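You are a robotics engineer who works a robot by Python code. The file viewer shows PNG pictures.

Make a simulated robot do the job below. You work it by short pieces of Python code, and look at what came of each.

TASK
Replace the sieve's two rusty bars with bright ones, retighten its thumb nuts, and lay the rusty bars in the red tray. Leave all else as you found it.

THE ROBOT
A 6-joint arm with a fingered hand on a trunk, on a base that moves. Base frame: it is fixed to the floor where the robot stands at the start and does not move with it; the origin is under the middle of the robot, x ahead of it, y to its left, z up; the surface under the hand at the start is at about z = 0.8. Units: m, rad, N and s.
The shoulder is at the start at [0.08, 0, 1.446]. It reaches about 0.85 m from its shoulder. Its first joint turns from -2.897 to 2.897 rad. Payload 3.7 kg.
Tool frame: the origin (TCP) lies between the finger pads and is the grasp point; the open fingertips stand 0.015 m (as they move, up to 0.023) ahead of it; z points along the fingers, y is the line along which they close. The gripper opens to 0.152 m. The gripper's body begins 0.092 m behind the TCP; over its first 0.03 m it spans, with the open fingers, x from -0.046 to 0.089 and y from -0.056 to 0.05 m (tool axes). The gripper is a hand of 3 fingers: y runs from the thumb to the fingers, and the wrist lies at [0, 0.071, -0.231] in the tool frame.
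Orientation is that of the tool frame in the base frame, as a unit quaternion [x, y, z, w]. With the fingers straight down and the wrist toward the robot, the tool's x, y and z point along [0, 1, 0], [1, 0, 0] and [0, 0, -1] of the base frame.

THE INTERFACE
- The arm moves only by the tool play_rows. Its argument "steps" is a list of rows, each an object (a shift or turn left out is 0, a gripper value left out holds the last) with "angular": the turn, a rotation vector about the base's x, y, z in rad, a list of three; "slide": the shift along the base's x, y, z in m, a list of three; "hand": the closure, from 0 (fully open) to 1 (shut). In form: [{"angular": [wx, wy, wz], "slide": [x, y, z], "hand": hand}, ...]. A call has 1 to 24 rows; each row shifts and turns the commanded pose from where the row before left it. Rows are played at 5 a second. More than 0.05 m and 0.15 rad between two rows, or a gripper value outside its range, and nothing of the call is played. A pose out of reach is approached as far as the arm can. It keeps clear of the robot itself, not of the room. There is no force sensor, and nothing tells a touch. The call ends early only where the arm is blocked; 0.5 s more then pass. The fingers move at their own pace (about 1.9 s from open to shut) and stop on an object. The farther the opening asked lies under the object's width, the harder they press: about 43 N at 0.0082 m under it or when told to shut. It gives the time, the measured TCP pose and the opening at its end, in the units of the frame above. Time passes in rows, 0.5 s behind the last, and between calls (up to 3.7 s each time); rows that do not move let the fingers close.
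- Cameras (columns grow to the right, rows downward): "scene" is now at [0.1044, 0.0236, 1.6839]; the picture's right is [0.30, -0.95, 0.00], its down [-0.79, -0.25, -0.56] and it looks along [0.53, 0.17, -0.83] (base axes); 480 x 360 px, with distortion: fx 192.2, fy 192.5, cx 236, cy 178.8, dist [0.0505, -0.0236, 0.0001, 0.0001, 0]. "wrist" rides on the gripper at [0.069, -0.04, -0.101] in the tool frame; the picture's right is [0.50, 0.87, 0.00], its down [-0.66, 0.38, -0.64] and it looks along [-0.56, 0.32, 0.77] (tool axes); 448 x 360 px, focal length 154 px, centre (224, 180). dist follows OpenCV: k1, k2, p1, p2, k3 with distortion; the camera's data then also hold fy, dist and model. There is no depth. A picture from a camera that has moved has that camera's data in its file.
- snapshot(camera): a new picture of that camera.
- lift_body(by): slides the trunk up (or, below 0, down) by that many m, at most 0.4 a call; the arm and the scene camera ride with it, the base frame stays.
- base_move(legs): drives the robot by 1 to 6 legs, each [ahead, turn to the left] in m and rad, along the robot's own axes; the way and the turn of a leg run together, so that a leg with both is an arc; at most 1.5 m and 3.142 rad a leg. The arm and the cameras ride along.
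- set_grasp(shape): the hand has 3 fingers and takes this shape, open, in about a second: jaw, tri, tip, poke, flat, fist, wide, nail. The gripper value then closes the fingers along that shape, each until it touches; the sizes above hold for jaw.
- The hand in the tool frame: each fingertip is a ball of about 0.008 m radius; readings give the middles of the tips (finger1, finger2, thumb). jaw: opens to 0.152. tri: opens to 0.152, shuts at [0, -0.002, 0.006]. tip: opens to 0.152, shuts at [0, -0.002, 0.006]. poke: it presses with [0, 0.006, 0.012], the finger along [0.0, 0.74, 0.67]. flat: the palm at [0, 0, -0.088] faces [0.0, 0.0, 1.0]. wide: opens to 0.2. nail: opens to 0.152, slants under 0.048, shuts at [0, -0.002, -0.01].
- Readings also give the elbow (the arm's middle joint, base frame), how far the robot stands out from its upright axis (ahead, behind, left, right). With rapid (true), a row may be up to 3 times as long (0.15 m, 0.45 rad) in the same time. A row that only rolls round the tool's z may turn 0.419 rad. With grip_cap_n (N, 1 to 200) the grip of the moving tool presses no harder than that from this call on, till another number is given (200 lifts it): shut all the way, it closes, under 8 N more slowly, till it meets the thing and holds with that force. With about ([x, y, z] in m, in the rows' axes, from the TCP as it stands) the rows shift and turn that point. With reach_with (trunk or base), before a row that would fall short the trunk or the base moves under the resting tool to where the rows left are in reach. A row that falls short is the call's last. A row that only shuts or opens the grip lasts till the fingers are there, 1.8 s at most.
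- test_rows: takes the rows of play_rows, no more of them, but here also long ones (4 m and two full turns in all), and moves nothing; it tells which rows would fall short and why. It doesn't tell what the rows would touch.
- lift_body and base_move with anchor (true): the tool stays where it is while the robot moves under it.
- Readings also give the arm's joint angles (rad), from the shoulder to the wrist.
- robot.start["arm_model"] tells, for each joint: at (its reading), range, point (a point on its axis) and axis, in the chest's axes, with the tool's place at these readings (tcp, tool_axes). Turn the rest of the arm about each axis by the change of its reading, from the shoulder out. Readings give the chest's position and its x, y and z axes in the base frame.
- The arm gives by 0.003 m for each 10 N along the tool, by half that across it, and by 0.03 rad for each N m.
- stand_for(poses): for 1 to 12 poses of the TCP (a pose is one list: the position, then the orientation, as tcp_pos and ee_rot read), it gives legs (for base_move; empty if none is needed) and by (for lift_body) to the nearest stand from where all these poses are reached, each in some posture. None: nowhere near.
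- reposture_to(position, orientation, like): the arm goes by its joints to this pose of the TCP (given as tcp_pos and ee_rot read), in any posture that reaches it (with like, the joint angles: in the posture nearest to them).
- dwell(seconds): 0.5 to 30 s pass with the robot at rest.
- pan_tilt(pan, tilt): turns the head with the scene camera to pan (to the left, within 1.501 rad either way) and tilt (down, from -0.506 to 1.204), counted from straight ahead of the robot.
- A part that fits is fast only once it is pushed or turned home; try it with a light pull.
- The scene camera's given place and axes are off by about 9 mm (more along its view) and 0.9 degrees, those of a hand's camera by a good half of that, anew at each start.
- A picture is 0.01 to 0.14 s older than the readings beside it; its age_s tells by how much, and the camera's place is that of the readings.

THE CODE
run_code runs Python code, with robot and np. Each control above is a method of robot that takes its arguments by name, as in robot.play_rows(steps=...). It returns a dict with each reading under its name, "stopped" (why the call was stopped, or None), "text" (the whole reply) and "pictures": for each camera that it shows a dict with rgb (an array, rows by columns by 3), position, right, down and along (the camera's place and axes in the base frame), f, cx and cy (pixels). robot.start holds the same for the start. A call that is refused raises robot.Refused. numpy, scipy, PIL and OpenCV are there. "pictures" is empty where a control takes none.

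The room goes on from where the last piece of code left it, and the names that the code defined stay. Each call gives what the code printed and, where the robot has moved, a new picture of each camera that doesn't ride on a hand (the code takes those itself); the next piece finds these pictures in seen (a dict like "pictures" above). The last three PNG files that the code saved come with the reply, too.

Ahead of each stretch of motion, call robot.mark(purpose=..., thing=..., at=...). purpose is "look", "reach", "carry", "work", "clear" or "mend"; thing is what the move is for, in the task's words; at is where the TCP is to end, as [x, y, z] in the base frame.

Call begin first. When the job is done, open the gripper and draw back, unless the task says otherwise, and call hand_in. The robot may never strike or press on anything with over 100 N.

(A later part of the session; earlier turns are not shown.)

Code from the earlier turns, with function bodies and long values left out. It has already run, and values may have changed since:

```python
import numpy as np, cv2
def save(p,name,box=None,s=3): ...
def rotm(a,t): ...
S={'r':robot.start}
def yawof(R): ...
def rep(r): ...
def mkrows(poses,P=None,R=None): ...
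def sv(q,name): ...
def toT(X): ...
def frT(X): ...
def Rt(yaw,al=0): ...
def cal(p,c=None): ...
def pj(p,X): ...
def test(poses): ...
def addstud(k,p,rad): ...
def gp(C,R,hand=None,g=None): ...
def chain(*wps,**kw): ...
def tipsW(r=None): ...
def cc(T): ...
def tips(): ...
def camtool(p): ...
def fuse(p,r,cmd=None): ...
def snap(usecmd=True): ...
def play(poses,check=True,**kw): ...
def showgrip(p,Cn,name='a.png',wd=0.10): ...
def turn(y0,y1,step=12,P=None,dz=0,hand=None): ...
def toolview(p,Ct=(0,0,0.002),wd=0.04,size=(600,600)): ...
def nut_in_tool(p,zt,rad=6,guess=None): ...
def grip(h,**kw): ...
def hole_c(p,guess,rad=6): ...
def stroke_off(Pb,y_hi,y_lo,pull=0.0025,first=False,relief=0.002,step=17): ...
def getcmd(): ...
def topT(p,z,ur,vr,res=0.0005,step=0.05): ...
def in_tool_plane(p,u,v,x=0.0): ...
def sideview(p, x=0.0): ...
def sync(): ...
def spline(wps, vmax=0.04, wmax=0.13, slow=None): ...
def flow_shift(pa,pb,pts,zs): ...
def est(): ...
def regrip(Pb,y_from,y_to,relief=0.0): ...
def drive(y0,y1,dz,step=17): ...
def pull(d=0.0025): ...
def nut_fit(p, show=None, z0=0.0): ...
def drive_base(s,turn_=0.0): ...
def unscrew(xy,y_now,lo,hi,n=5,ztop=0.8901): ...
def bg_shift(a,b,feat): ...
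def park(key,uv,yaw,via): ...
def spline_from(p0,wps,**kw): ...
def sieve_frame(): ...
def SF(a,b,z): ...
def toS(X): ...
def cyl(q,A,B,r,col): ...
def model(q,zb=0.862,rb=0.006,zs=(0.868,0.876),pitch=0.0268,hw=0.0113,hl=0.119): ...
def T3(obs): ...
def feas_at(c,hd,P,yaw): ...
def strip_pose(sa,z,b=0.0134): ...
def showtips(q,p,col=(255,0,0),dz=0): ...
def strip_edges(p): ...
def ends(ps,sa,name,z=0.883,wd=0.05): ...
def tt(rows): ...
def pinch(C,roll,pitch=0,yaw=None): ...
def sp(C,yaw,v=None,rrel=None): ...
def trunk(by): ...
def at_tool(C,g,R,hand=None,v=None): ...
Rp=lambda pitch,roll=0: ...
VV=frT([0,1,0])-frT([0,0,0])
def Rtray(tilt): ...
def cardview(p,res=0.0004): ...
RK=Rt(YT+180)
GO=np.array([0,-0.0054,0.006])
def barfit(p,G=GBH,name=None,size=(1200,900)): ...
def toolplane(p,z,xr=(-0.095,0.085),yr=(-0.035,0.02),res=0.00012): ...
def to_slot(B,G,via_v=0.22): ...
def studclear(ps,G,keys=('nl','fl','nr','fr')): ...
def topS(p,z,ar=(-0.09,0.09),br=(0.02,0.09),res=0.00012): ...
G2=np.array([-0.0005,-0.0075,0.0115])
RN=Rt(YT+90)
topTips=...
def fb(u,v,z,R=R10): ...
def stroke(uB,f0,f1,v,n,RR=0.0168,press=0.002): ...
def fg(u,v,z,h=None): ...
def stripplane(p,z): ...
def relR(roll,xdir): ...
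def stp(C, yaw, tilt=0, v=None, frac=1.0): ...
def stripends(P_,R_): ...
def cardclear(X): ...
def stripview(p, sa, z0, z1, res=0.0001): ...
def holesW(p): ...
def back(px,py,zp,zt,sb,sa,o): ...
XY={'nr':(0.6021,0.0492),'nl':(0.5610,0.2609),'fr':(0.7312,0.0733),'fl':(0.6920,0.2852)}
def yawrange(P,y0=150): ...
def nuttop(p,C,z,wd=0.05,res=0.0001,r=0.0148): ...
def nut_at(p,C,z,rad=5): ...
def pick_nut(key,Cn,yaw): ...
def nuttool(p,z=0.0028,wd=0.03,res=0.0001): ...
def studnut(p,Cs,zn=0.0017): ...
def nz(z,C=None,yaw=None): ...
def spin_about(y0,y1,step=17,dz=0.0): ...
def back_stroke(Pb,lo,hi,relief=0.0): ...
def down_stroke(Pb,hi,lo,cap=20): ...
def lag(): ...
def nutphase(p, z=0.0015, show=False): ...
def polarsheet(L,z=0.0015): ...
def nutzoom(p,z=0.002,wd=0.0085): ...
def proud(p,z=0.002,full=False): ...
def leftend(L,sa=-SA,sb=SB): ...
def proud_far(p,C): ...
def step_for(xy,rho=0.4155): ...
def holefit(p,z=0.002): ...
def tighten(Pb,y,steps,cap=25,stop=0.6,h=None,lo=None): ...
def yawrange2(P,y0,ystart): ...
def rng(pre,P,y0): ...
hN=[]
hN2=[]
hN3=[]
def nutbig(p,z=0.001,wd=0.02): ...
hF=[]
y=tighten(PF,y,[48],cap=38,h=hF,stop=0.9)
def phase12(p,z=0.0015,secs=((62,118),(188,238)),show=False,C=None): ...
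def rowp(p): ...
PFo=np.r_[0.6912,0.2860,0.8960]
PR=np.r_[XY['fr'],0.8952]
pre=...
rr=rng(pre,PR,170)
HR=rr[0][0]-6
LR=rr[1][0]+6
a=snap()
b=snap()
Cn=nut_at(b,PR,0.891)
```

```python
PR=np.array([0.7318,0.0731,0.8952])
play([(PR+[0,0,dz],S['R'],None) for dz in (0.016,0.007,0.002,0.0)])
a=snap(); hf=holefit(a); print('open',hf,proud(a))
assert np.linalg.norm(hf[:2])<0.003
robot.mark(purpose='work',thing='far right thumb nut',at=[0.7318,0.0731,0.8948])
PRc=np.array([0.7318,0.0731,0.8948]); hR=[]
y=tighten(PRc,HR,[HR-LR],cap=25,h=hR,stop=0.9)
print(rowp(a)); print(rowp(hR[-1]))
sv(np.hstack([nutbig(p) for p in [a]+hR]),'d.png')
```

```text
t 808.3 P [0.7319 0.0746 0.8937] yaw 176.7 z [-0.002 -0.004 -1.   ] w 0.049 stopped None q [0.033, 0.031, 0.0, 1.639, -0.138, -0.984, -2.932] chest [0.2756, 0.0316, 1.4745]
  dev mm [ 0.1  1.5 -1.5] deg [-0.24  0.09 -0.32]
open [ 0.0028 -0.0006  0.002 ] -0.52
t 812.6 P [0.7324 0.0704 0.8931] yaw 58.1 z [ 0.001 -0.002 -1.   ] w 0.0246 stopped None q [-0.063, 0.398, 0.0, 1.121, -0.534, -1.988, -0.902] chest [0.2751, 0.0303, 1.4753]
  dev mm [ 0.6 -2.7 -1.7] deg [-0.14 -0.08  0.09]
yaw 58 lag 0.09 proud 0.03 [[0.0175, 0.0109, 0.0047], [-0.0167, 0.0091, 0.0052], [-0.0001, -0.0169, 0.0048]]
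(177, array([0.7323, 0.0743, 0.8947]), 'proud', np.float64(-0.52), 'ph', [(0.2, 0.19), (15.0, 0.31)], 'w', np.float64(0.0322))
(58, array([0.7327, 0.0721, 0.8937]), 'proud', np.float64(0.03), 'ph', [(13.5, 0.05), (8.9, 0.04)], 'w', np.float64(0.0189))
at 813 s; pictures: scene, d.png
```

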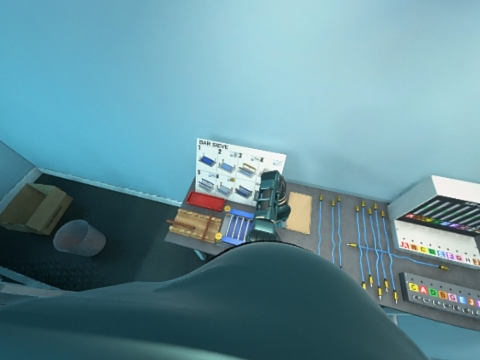

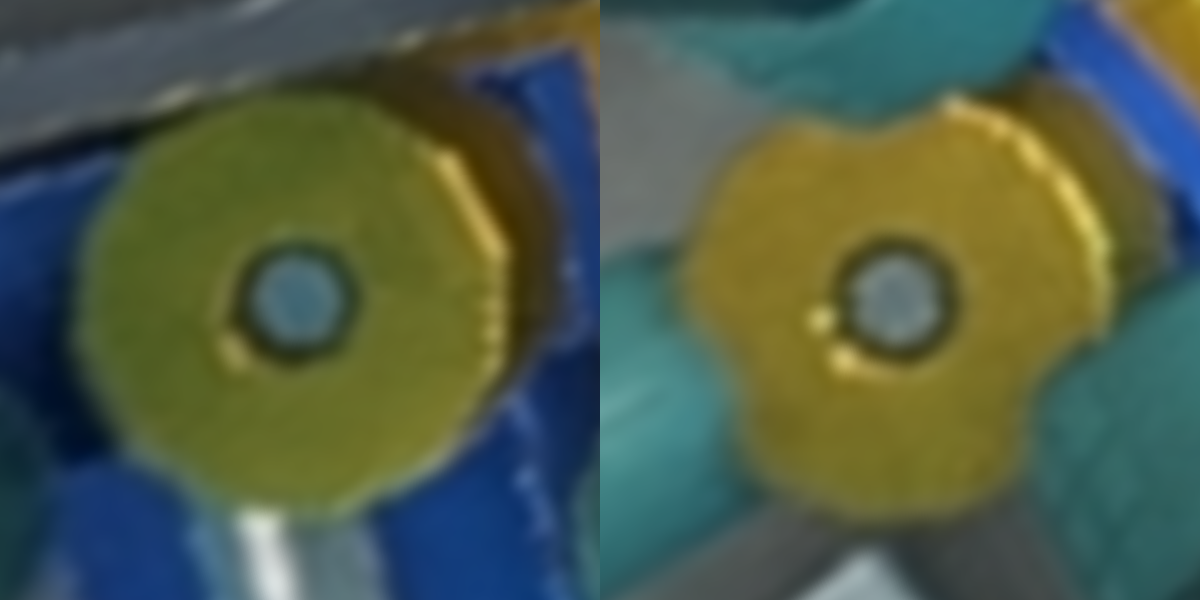

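```python
PRo=np.array([0.7320,0.0728,0.8958]); PRc=np.array([0.7320,0.0728,0.8948])
back_stroke(PRo,LR,HR)
a=snap(); hf=holefit(a); print('open',hf,proud(a))
assert np.linalg.norm(hf[:2])<0.003
y=tighten(PRc,HR,[HR-LR-45,45],cap=25,h=hR,stop=0.9)
for p in [a]+hR: print(rowp(p))
sv(np.hstack([nutbig(p) for p in hR]),'d.png'); sv(polarsheet(hR),'c.png')
```

```text
t 815.8 P [0.7324 0.0732 0.895 ] yaw 176.8 z [-0.    -0.006 -1.   ] w 0.0502 stopped None q [0.037, 0.031, 0.0, 1.641, -0.133, -0.986, -2.941] chest [0.2752, 0.0307, 1.4751]
  dev mm [ 0.4  0.4 -0.8] deg [-0.32  0.01 -0.16]
open [0.0021 0.0001 0.002 ] -0.28
t 818.0 P [0.7288 0.0711 0.8932] yaw 103.1 z [-0.008 -0.003 -1.   ] w 0.0262 stopped None q [-0.117, 0.229, 0.0, 1.374, -0.702, -1.623, -1.567] chest [0.2752, 0.0308, 1.4748]
  dev mm [-3.2 -1.7 -1.6] deg [-0.17  0.44  0.1 ]
yaw 103 lag 0.1 proud -0.31 [[0.0158, 0.009, 0.0049], [-0.0189, 0.0112, 0.0045], [0.0, -0.0164, 0.0041]]
t 819.4 P [0.7322 0.0726 0.8944] yaw 58.3 z [-0.005  0.004 -1.   ] w 0.0266 stopped None q [-0.061, 0.403, 0.0, 1.11, -0.529, -1.984, -0.908] chest [0.2756, 0.0299, 1.474]
  dev mm [ 0.2 -0.2 -0.4] deg [0.2  0.3  0.31]
yaw 58 lag 0.31 proud 0.08 [[0.0177, 0.0101, 0.0057], [-0.0145, 0.0092, 0.0043], [0.0008, -0.0192, 0.0037]]
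(177, array([0.732 , 0.0736, 0.8953]), 'proud', np.float64(-0.28), 'ph', [(4.3, 0.32), (10.4, 0.21)], 'w', np.float64(0.0321))
(58, array([0.7327, 0.0721, 0.8937]), 'proud', np.float64(0.03), 'ph', [(13.5, 0.05), (8.9, 0.04)], 'w', np.float64(0.0189))
(103, array([0.7303, 0.0726, 0.8938]), 'proud', np.float64(-0.31), 'ph', [(20.7, 0.23), (14.3, 0.36)], 'w', np.float64(0.019))
(58, array([0.7327, 0.0731, 0.8943]), 'proud', np.float64(0.08), 'ph', [(25.1, 0.23), (16.8, 0.05)], 'w', np.float64(0.0189))
at 819 s; pictures: scene, d.png, c.png
```

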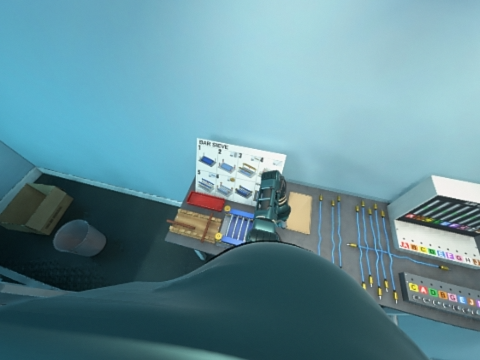

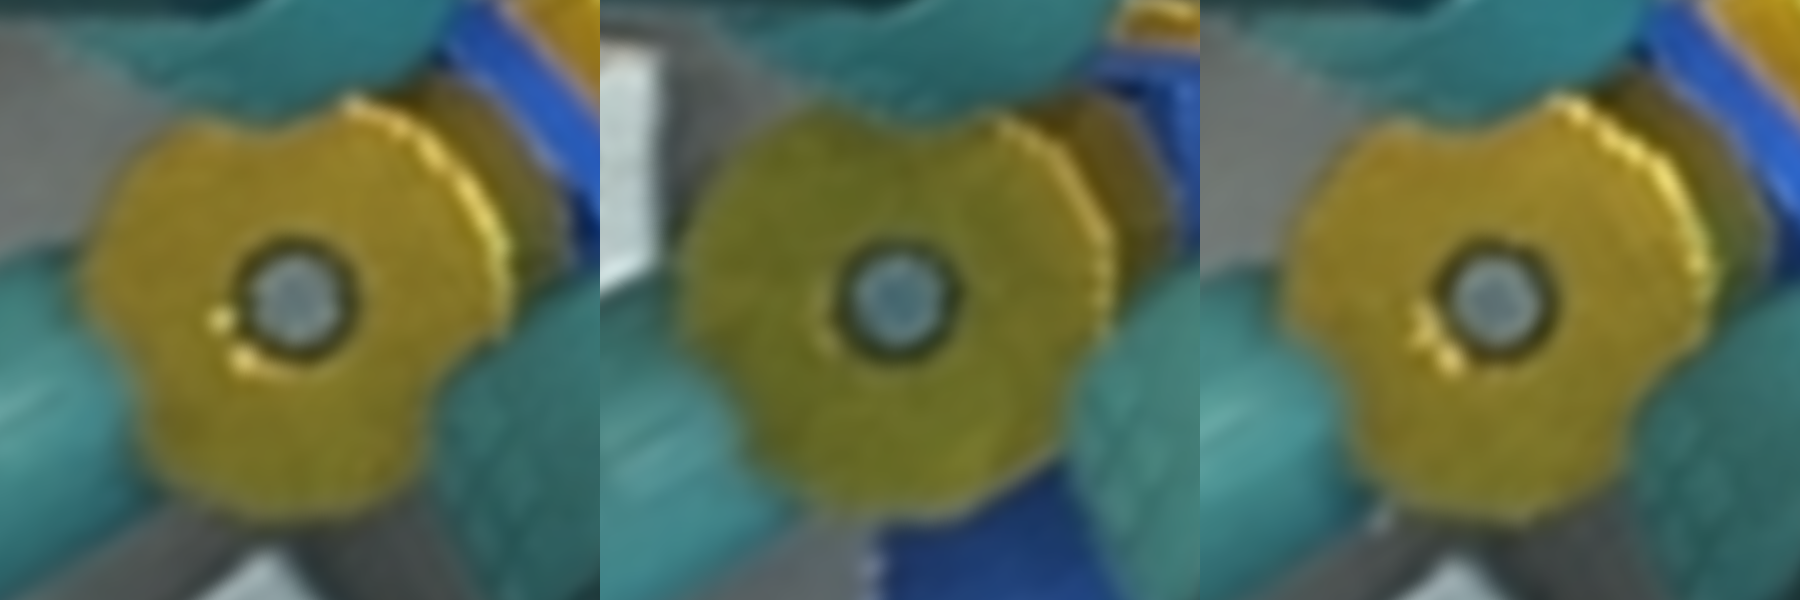

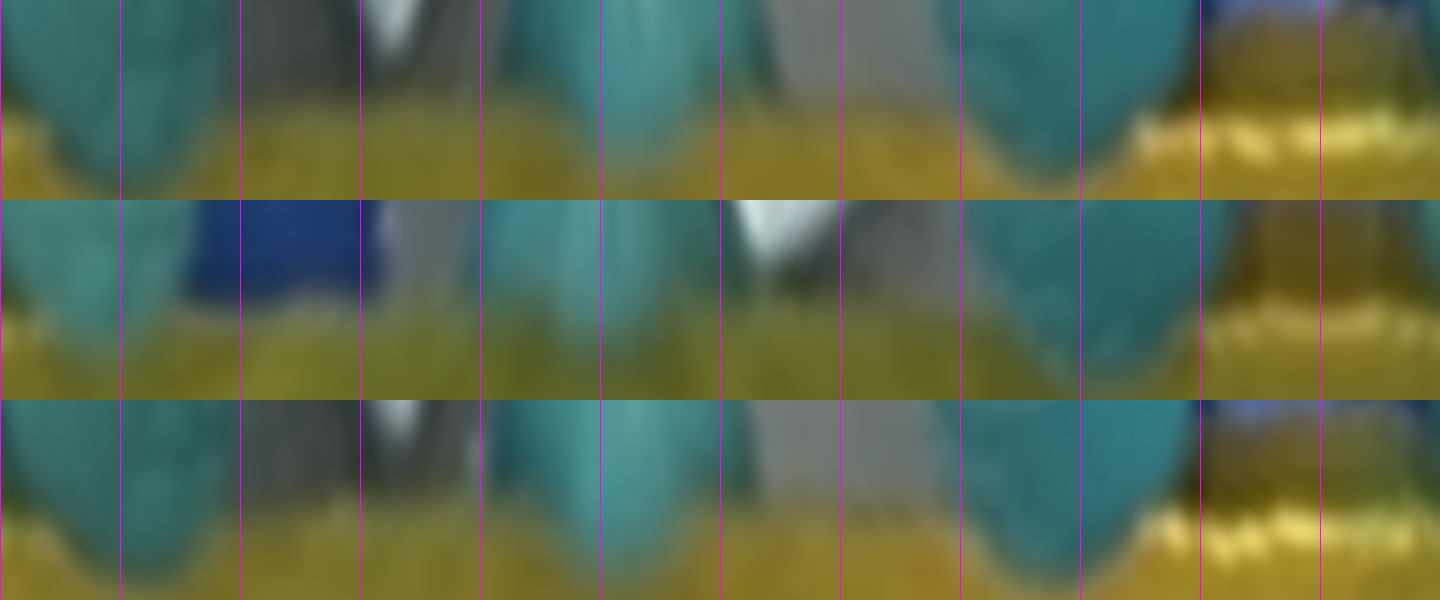

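```python
print(GO,G2,yawof(RK),yawof(RN))
ps=robot.snapshot(camera='scene')['pictures']['scene']
sv(topT(ps,0.812,(0.52,0.86),(0.10,0.48),res=0.0004),'c.png')
```

```text
[ 0.     -0.0054  0.006 ] [-0.0005 -0.0075  0.0115] -168.54084409738354 101.45915590261646
at 819 s; pictures: c.png
```

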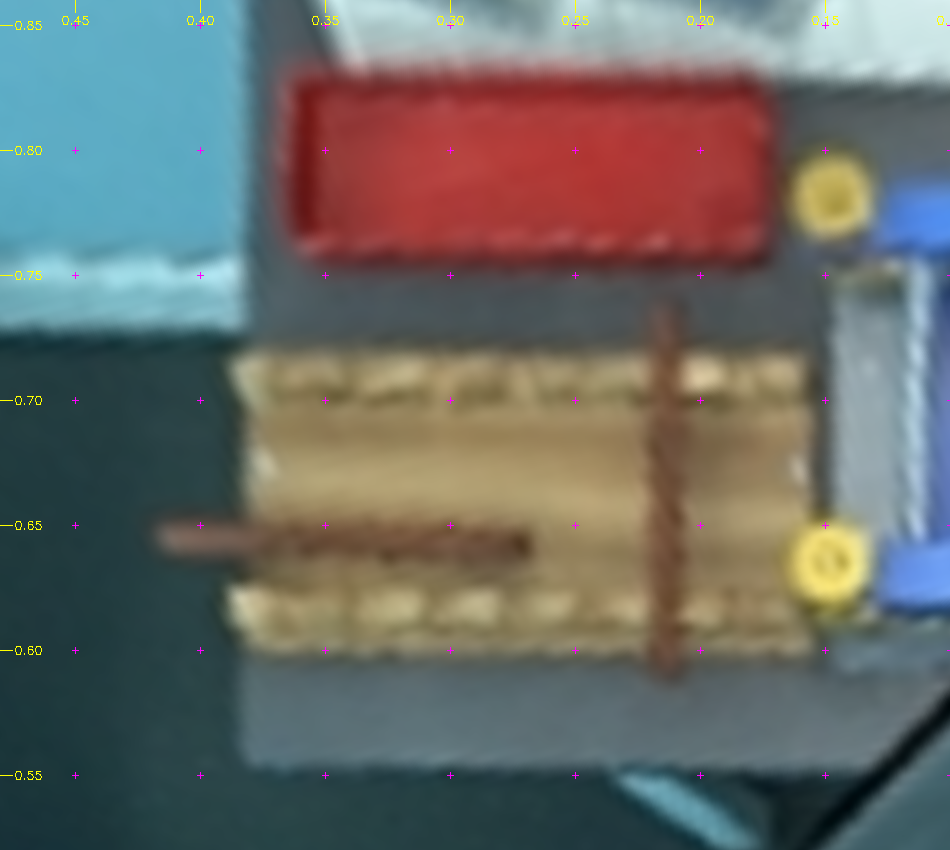

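```python
C2=frT([0.648,0.2233,0.8195]); C1=frT([0.633,0.353,0.810]); GH=np.array([0,-0.007,0.012])
pre=[(PRo,Rt(106),None),(PRo+[0,0,0.03],Rt(130),None),(np.r_[0.64,0.25,0.93],Rt(125),None),at_tool(C2+[0,0,0.085],GO,Rt(120)),at_tool(C2+[0,0,0.04],GO,RN),at_tool(C2+[0,0,0.003],GO,RN)]
test(pre)
def tst(ps): 
    t=robot.test_rows(steps=mkrows(ps))['text']; return t[:150].replace('\n',' ')
for tilt in (8,12,15):
  for dz in (0,0.04,0.06,0.08,0.10,0.115):
    ps=pre[:4]+[at_tool(frT([0.68,0.27,0.90+dz]),GH,Rt(170)),at_tool(frT([0.785,0.277,0.85+dz]),GH,Rtray(tilt)),at_tool(frT([0.789,0.277,0.8095+dz]),GH,Rtray(tilt))]
    print(tilt,dz,tst(ps)[:110])
for dz in (0,0.06,0.115):
    ps=pre[:4]+[at_tool(C1+[0,0,0.07+dz],GO,RK),at_tool(C1+[0,0,0.0036+dz],GO,RK)]
    print('bar1',dz,tst(ps)[:110])
```

```text
every row is in reach
fingertips at the last pose, as now bent (base frame): [[0.57, 0.359, 0.822], [0.602, 0.365, 0.824], [0.593, 0.334, 0.824]]
8 0 would fall short: row 7 (row 7: the arm is stretched; short by 0.018 m and 0.0 rad; the last pose is in reach 
8 0.04 every row is in reach fingertips at the last pose, as now bent (base frame): [[0.704, 0.407, 0.853], [0.699, 0
8 0.06 every row is in reach fingertips at the last pose, as now bent (base frame): [[0.704, 0.407, 0.873], [0.699, 0
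8 0.08 every row is in reach fingertips at the last pose, as now bent (base frame): [[0.704, 0.407, 0.893], [0.699, 0
8 0.1 every row is in reach fingertips at the last pose, as now bent (base frame): [[0.704, 0.407, 0.913], [0.699, 0
8 0.115 every row is in reach fingertips at the last pose, as now bent (base frame): [[0.704, 0.407, 0.928], [0.699, 0
12 0 would fall short: row 7 (row 7: the arm is stretched; short by 0.015 m and 0.0 rad; the last pose is in reach 
12 0.04 every row is in reach fingertips at the last pose, as now bent (base frame): [[0.704, 0.407, 0.852], [0.698, 0
12 0.06 every row is in reach fingertips at the last pose, as now bent (base frame): [[0.704, 0.407, 0.872], [0.698, 0
12 0.08 every row is in reach fingertips at the last pose, as now bent (base frame): [[0.704, 0.407, 0.892], [0.698, 0
12 0.1 every row is in reach fingertips at the last pose, as now bent (base frame): [[0.704, 0.407, 0.912], [0.698, 0
12 0.115 every row is in reach fingertips at the last pose, as now bent (base frame): [[0.704, 0.407, 0.927], [0.698, 0
15 0 would fall short: row 7 (row 7: the arm is stretched; short by 0.015 m and 0.0 rad; the last pose is in reach 
15 0.04 every row is in reach fingertips at the last pose, as now bent (base frame): [[0.704, 0.407, 0.851], [0.698, 0
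15 0.06 every row is in reach fingertips at the last pose, as now bent (base frame): [[0.704, 0.407, 0.871], [0.698, 0
15 0.08 every row is in reach fingertips at the last pose, as now bent (base frame): [[0.704, 0.407, 0.891], [0.698, 0
15 0.1 every row is in reach fingertips at the last pose, as now bent (base frame): [[0.704, 0.407, 0.911], [0.698, 0
15 0.115 every row is in reach fingertips at the last pose, as now bent (base frame): [[0.704, 0.407, 0.926], [0.698, 0
bar1 0 every row is in reach fingertips at the last pose, as now bent (base frame): [[0.538, 0.451, 0.813], [0.533, 0
bar1 0.06 every row is in reach fingertips at the last pose, as now bent (base frame): [[0.538, 0.451, 0.873], [0.533, 0
bar1 0.115 every row is in reach fingertips at the last pose, as now bent (base frame): [[0.538, 0.451, 0.928], [0.533, 0
at 819 s; pictures: scene
```

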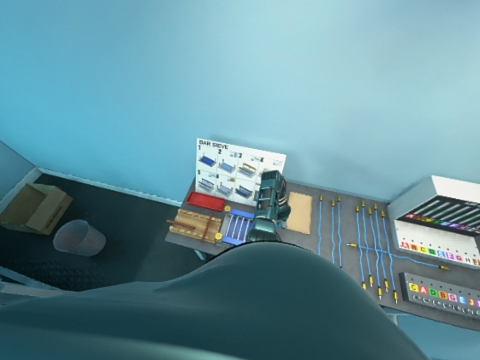

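```python
robot.mark(purpose='clear',thing='far right thumb nut',at=[0.732,0.0728,0.928])
play([(S['P'],S['R'],0.68),(PRo,Rt(LR+8),None)]+turn(LR+8,104,21,P=PRo)+[(PRo+[0,0,dz],Rt(yy),None) for dz,yy in ((0.004,111),(0.012,118),(0.022,124),(0.033,128))])
a0=snap()
robot.mark(purpose='reach',thing='rusty bar',at=at_tool(C2+[0,0,0.003],GO,RN)[0].tolist())
r=robot.set_grasp(shape='jaw'); rep(r); sync()
ps=spline([(np.r_[0.66,0.21,0.932],Rt(126),0.85),at_tool(C2+[0,0,0.098],GO,Rt(122),0.85,0.03),at_tool(C2+[0,0,0.042],GO,RN,0.85,0.02)],vmax=0.035)
play(ps,grip_cap_n=22)
b=snap(); print(S['r']['fingertips'])
save(a0,'a.png',s=2.5); save(b,'b.png',s=2.5)
sv(topTips(b,0.8195,(0.56,0.74),(0.15,0.30)),'c.png')
```

```text
t 822.5 P [0.7321 0.0724 0.9276] yaw 128.1 z [-0.007 -0.005 -1.   ] w 0.0492 stopped None q [-0.101, 0.143, 0.0, 1.623, -0.634, -1.471, -2.018] chest [0.2746, 0.0319, 1.4744]
  dev mm [ 0.1 -0.4 -1.2] deg [-0.26  0.4   0.07]
t 823.4 P [0.7321 0.0724 0.9276] yaw 127.9 z [-0.006 -0.    -1.   ] w 0.1414 stopped None q [-0.101, 0.143, 0.0, 1.623, -0.634, -1.473, -2.016] chest [0.2747, 0.032, 1.4744]
sync mm [-1.  -0.1 -0.3]
t 826.7 P [0.5907 0.3535 0.8671] yaw 101.3 z [ 0.002  0.004 -1.   ] w 0.0218 stopped None q [-0.888, 0.489, 0.0, 0.859, -0.463, -1.869, -0.745] chest [0.2744, 0.0319, 1.4744]
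  dev mm [ 1.1  0.6 -0.4] deg [ 0.24 -0.09 -0.21]
[[0.0162, 0.0106, 0.0061], [-0.0155, 0.0089, 0.0061], [0.0006, -0.0199, 0.0058]]
at 827 s; pictures: scene, a.png, b.png, c.png
```

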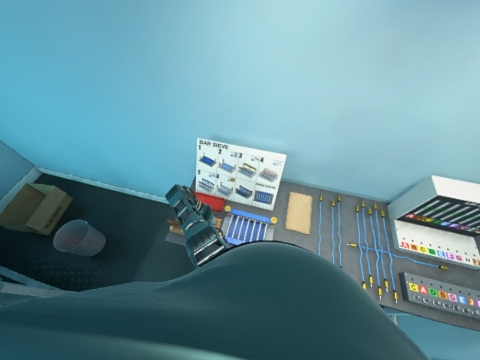

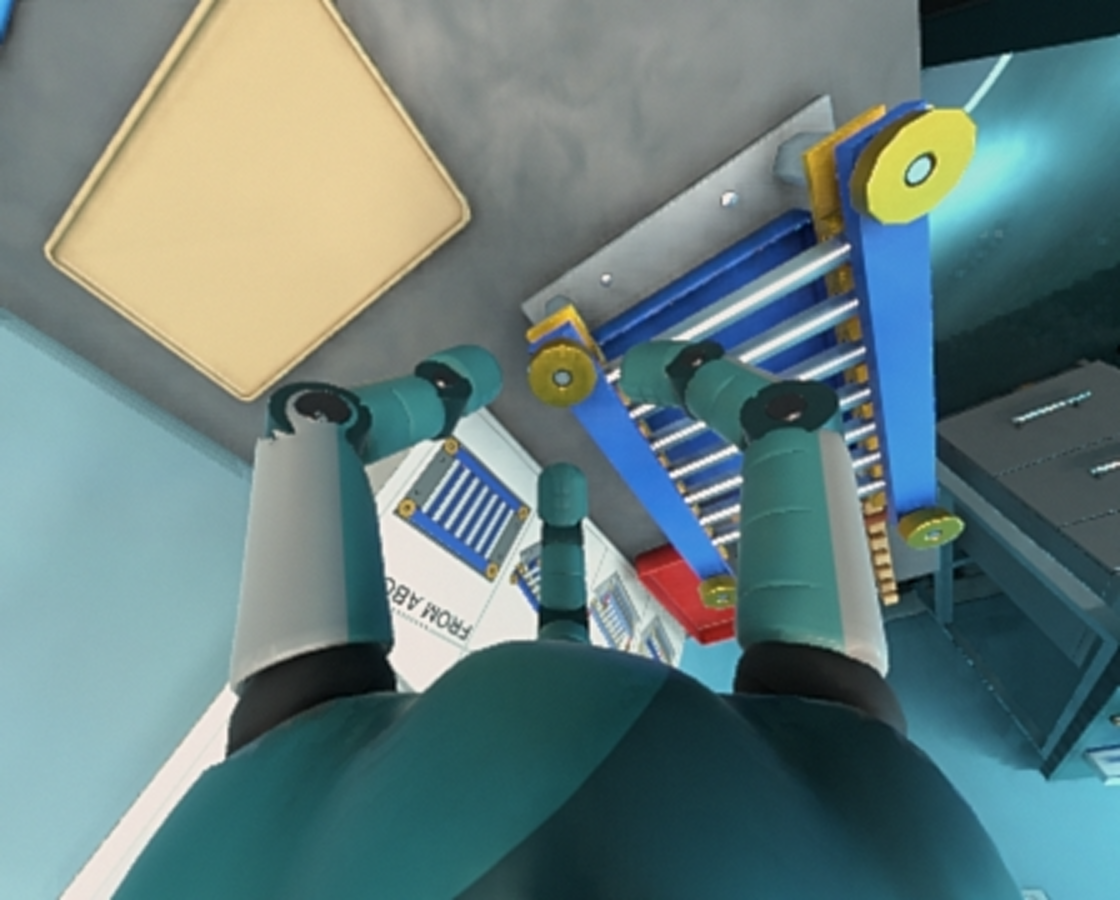

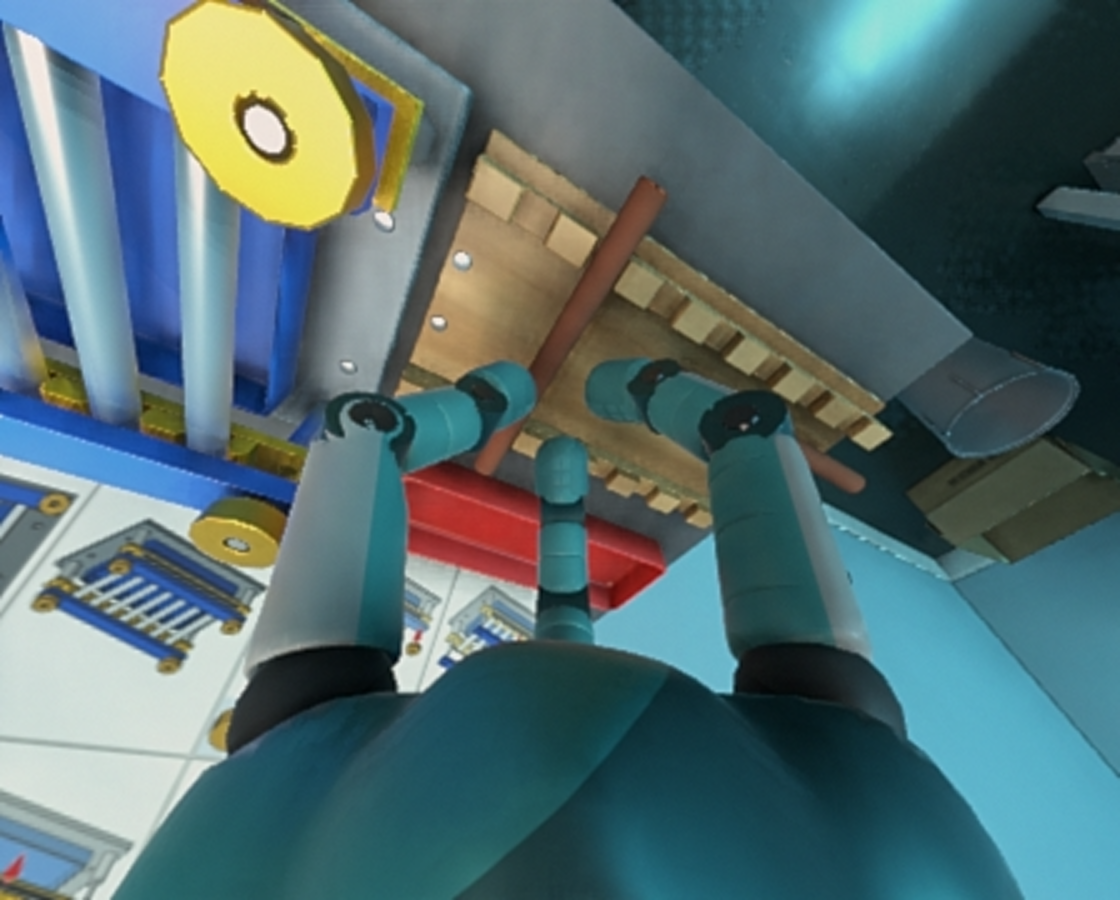

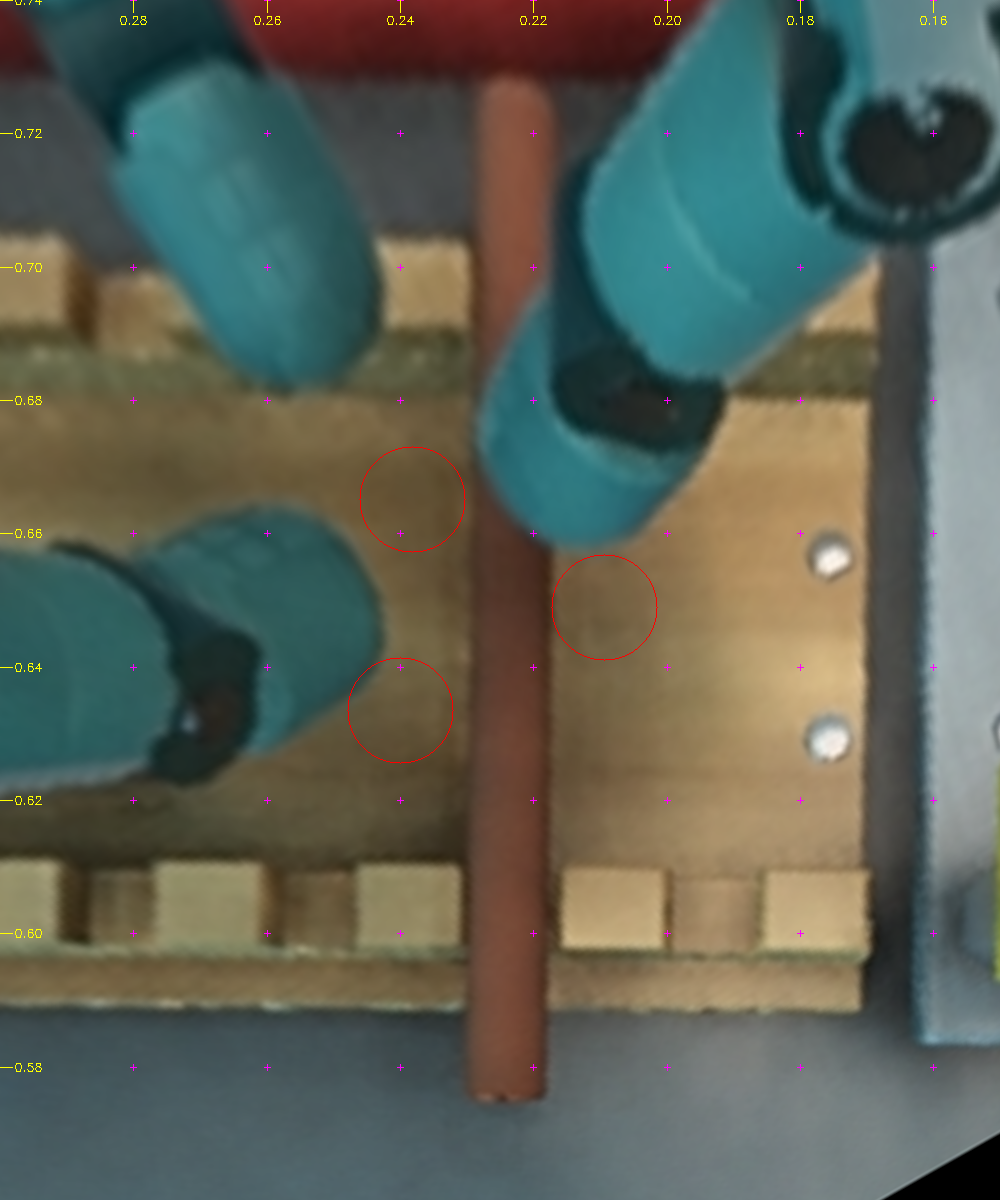

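```python
C2=frT([0.6495,0.2232,0.8195])
play([at_tool(C2+[0,0,dz],GO,RN,0.82) for dz in (0.028,0.016,0.008,0.004,0.0028)])
a=snap(); print(S['r']['fingertips'])
grip(1.0,grip_cap_n=22); print(S['r']['fingertips'])
robot.mark(purpose='carry',thing='rusty bar',at=at_tool(frT([0.789,0.277,0.8095]),GH,Rtray(12))[0].tolist())
P0=S['P'].copy()
play([(P0+[0,0,dz],RN,None) for dz in np.cumsum([0.0005,0.001,0.0017,0.0026,0.004,0.006])]); print(S['r']['fingertips'])
b=snap(); barfit(b,GH,'c.png'); barfit(a,np.array([0,-0.0054,0.0088]),'a.png')
```

```text
t 828.0 P [0.5914 0.3537 0.8282] yaw 101.4 z [ 0.002  0.004 -1.   ] w 0.0265 stopped None q [-0.887, 0.635, 0.0, 0.407, -0.442, -1.593, -0.614] chest [0.2747, 0.0323, 1.4744]
  dev mm [ 0.3  0.6 -0.1] deg [ 0.24 -0.09 -0.09]
[[0.0194, 0.0106, 0.0068], [-0.0188, 0.01, 0.006], [-0.0006, -0.0216, 0.0061]]
t 829.3 P [0.592  0.3541 0.8277] yaw 101.4 z [ 0.002  0.004 -1.   ] w 0.0135 stopped None q [-0.887, 0.639, 0.0, 0.401, -0.442, -1.59, -0.613] chest [0.2745, 0.0323, 1.4743]
  dev mm [ 0.9  1.  -0.6] deg [ 0.24 -0.09 -0.09]
[[0.0068, 0.0046, 0.0056], [-0.0076, 0.0038, 0.0053], [-0.0008, -0.0201, 0.0061]]
t 831.0 P [0.5921 0.3546 0.8429] yaw 101.4 z [-0.     0.004 -1.   ] w 0.0143 stopped None q [-0.887, 0.55, 0.0, 0.651, -0.449, -1.737, -0.682] chest [0.2746, 0.032, 1.4744]
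  dev mm [ 1.   1.5 -1.2] deg [ 0.23  0.02 -0.09]
[[0.0066, 0.0032, 0.0047], [-0.0056, 0.0026, 0.0024], [-0.0008, -0.0192, 0.0057]]
at 831 s; pictures: scene, c.png, a.png
```

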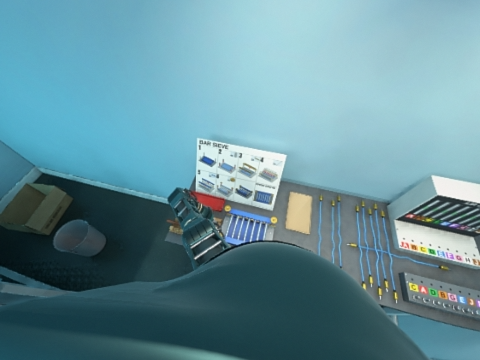

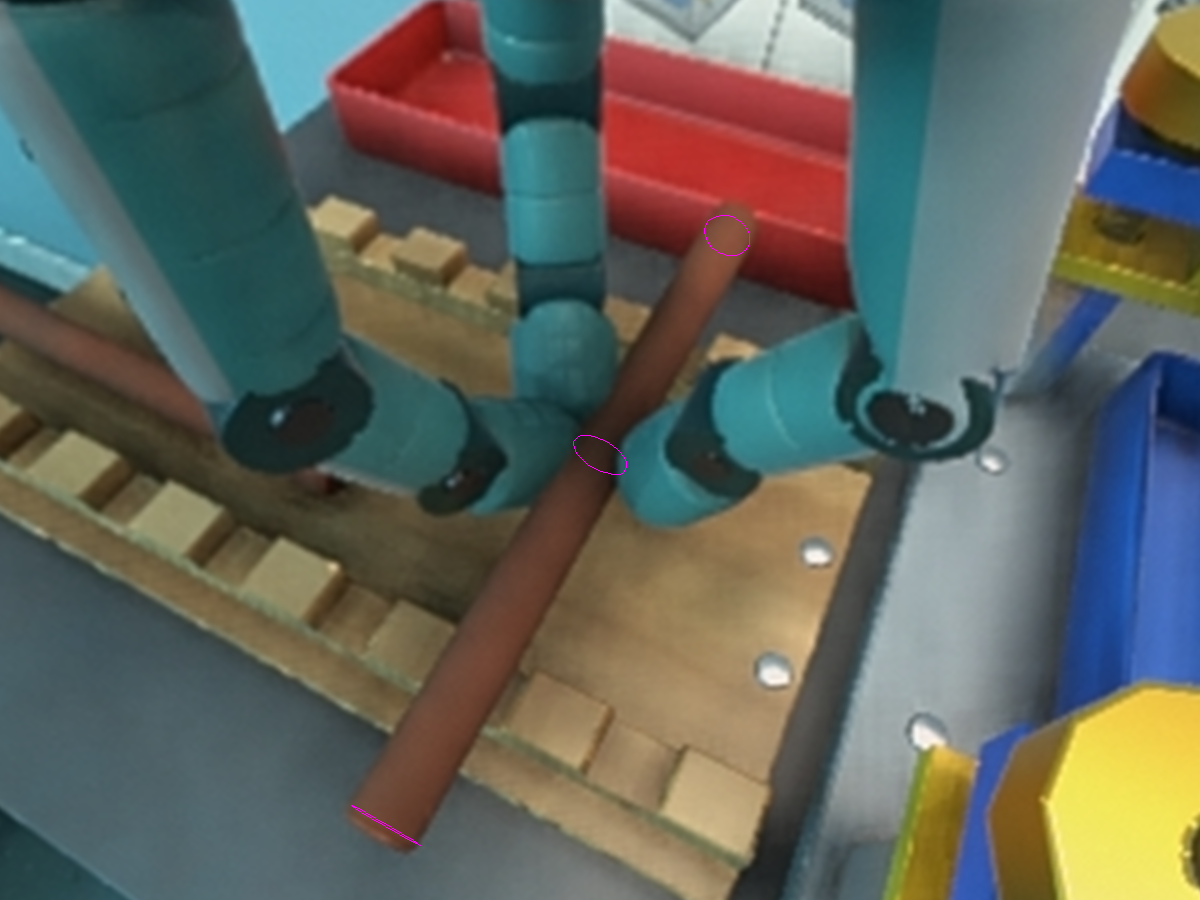

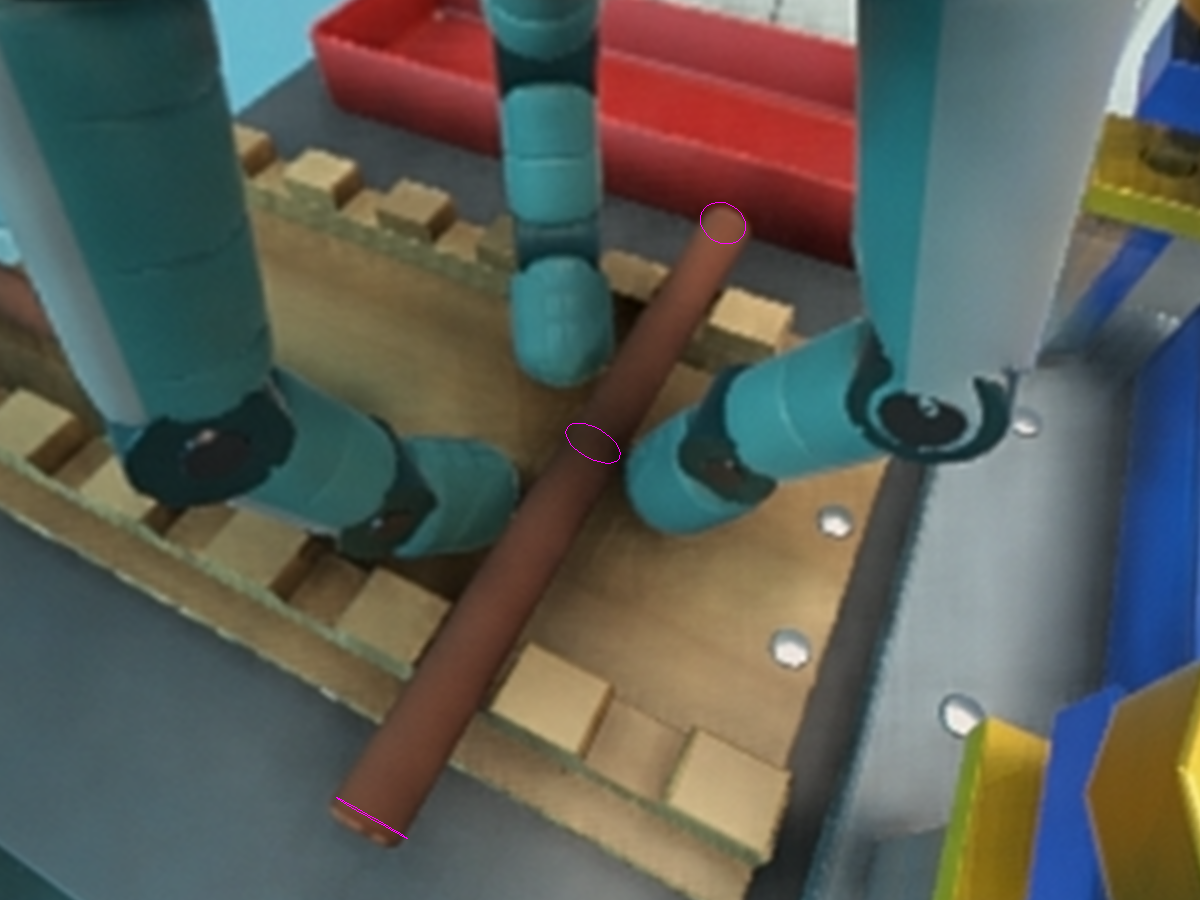

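```python
GH=np.array([0,-0.007,0.0105]); RT=Rtray(12)
ps=spline([at_tool(frT([0.654,0.240,0.857]),GH,Rt(117),None,0.02),at_tool(frT([0.70,0.275,0.886]),GH,rotm(VV,np.radians(-4))@Rt(158),None,0.03),at_tool(frT([0.786,0.277,0.895]),GH,RT,None,0.025)],wmax=0.12)
print(len(ps)); play(ps); print(S['r']['fingertips'])
trunk(-0.05)
b=snap(); barfit(b,GH,'c.png'); save(b,'b.png',s=2.5); print(S['r']['fingertips'], toT(b['tool'][0]+b['tool'][1]@GH))
sv(topTips(b,0.82,(0.72,0.85),(0.16,0.40),res=0.0002),'a.png')
```

```text
14
t 834.4 P [0.7065 0.4249 0.9051] yaw -168.5 z [ 0.208  0.041 -0.977] w 0.0146 stopped None q [-0.838, 0.433, 0.0, 1.023, -0.799, -0.897, -2.021] chest [0.2748, 0.0323, 1.4744]
  dev mm [ 0.  -0.9  1.3] deg [-0.04 -0.24  0.04]
[[0.0061, 0.0031, 0.0037], [-0.0056, 0.0026, 0.0024], [-0.0008, -0.0192, 0.0057]]
t 835.6 P [0.7067 0.4262 0.8541] yaw -168.5 z [ 0.208  0.041 -0.977] w 0.0146 stopped None q [-0.838, 0.433, 0.0, 1.023, -0.799, -0.899, -2.018] chest [0.2762, 0.0313, 1.4262]
trunk: cmd diff [ 0.5 -0.6 -0.6]
[[0.0061, 0.0031, 0.0037], [-0.0056, 0.0026, 0.0024], [-0.0008, -0.0192, 0.0057]] [0.7864 0.2777 0.8451]
at 836 s; pictures: scene, c.png, b.png, a.png
```

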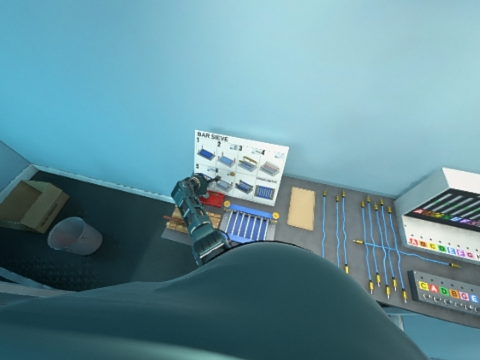

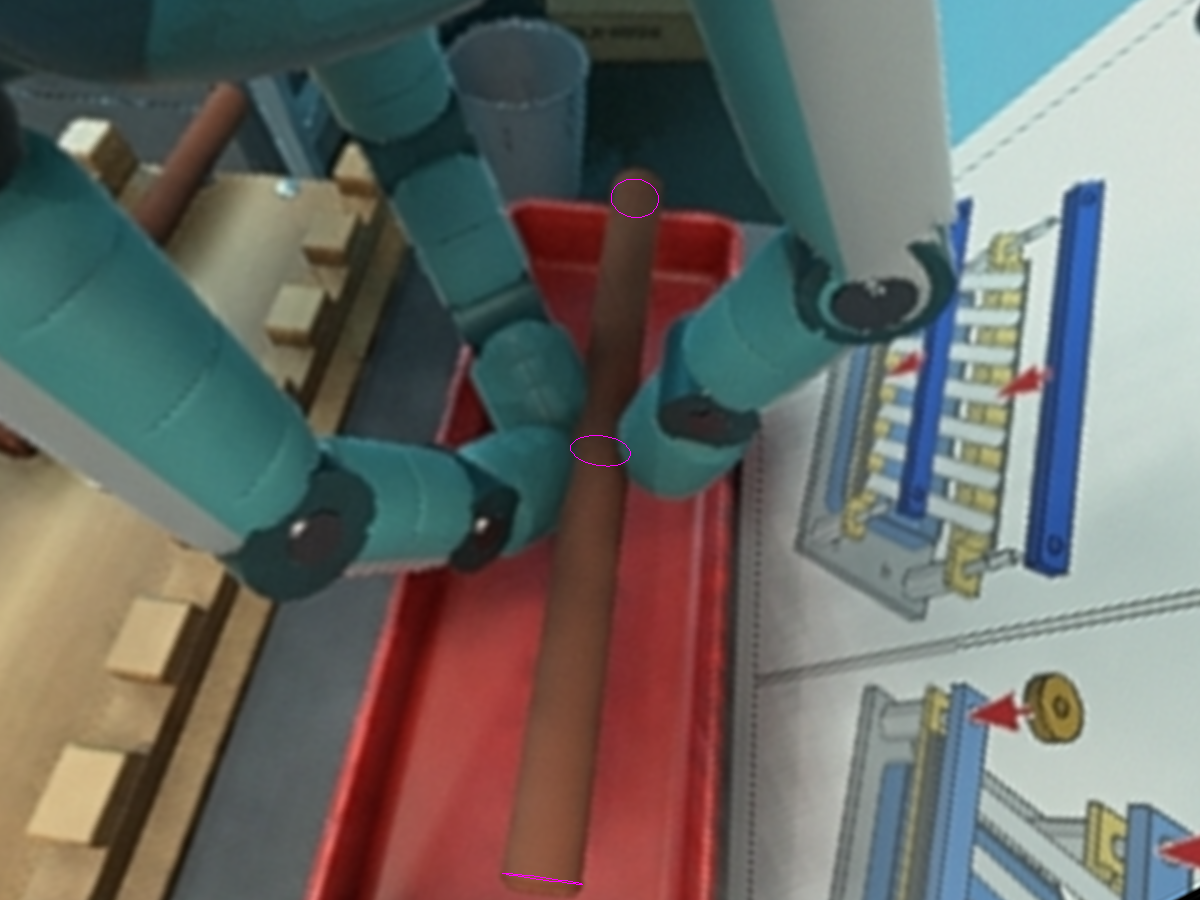

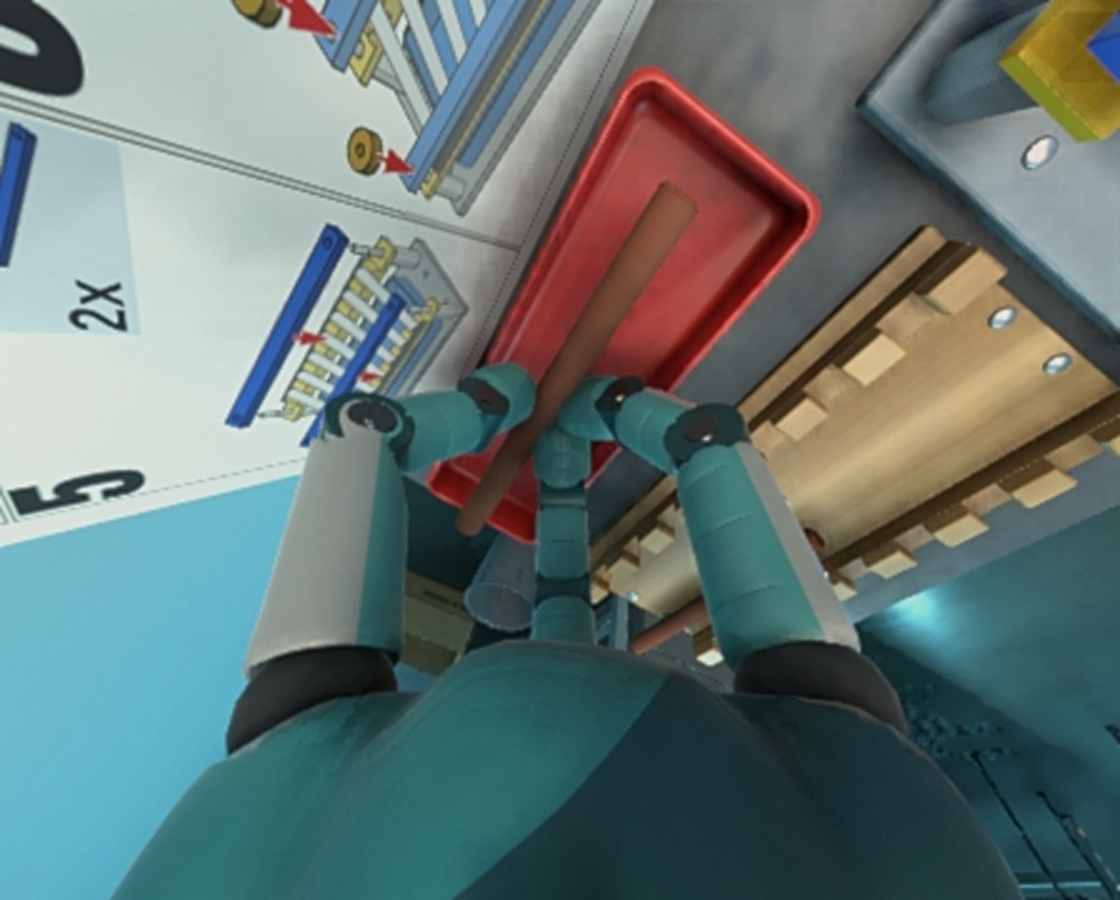

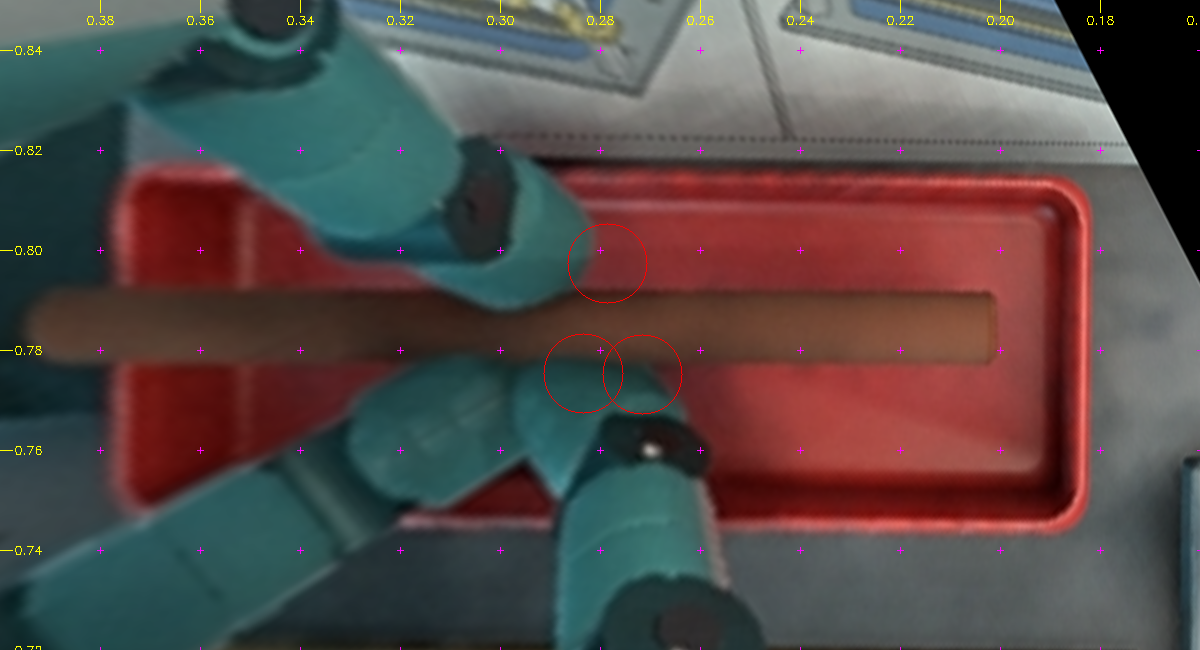

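```python
GH=np.array([0,-0.007,0.0095])
Ct=frT([0.7885,0.279,0.8098])
play([at_tool(Ct+[0,0,dz],GH,RT) for dz in (0.022,0.012,0.006,0.002,0.0)])
a=snap(); print(S['r']['fingertips'], est())
barfit(a,GH,'c.png'); sv(topTips(a,0.8095,(0.72,0.85),(0.16,0.40),res=0.0002),'a.png')
```

```text
t 836.9 P [0.7084 0.4301 0.8183] yaw -168.5 z [ 0.206  0.042 -0.978] w 0.0147 stopped None q [-0.84, 0.508, 0.0, 0.744, -0.944, -0.766, -1.806] chest [0.2762, 0.0315, 1.4263]
  dev mm [-0.3  1.8  0.7] deg [ 0.03 -0.16  0.05]
[[0.0061, 0.0031, 0.0037], [-0.0056, 0.0026, 0.0024], [-0.0008, -0.0192, 0.0057]] (array([0.7084, 0.4301, 0.8183]), array([0.7092, 0.4299, 0.8196]), array([0.7086, 0.4282, 0.8179]))
at 837 s; pictures: scene, c.png, a.png
```

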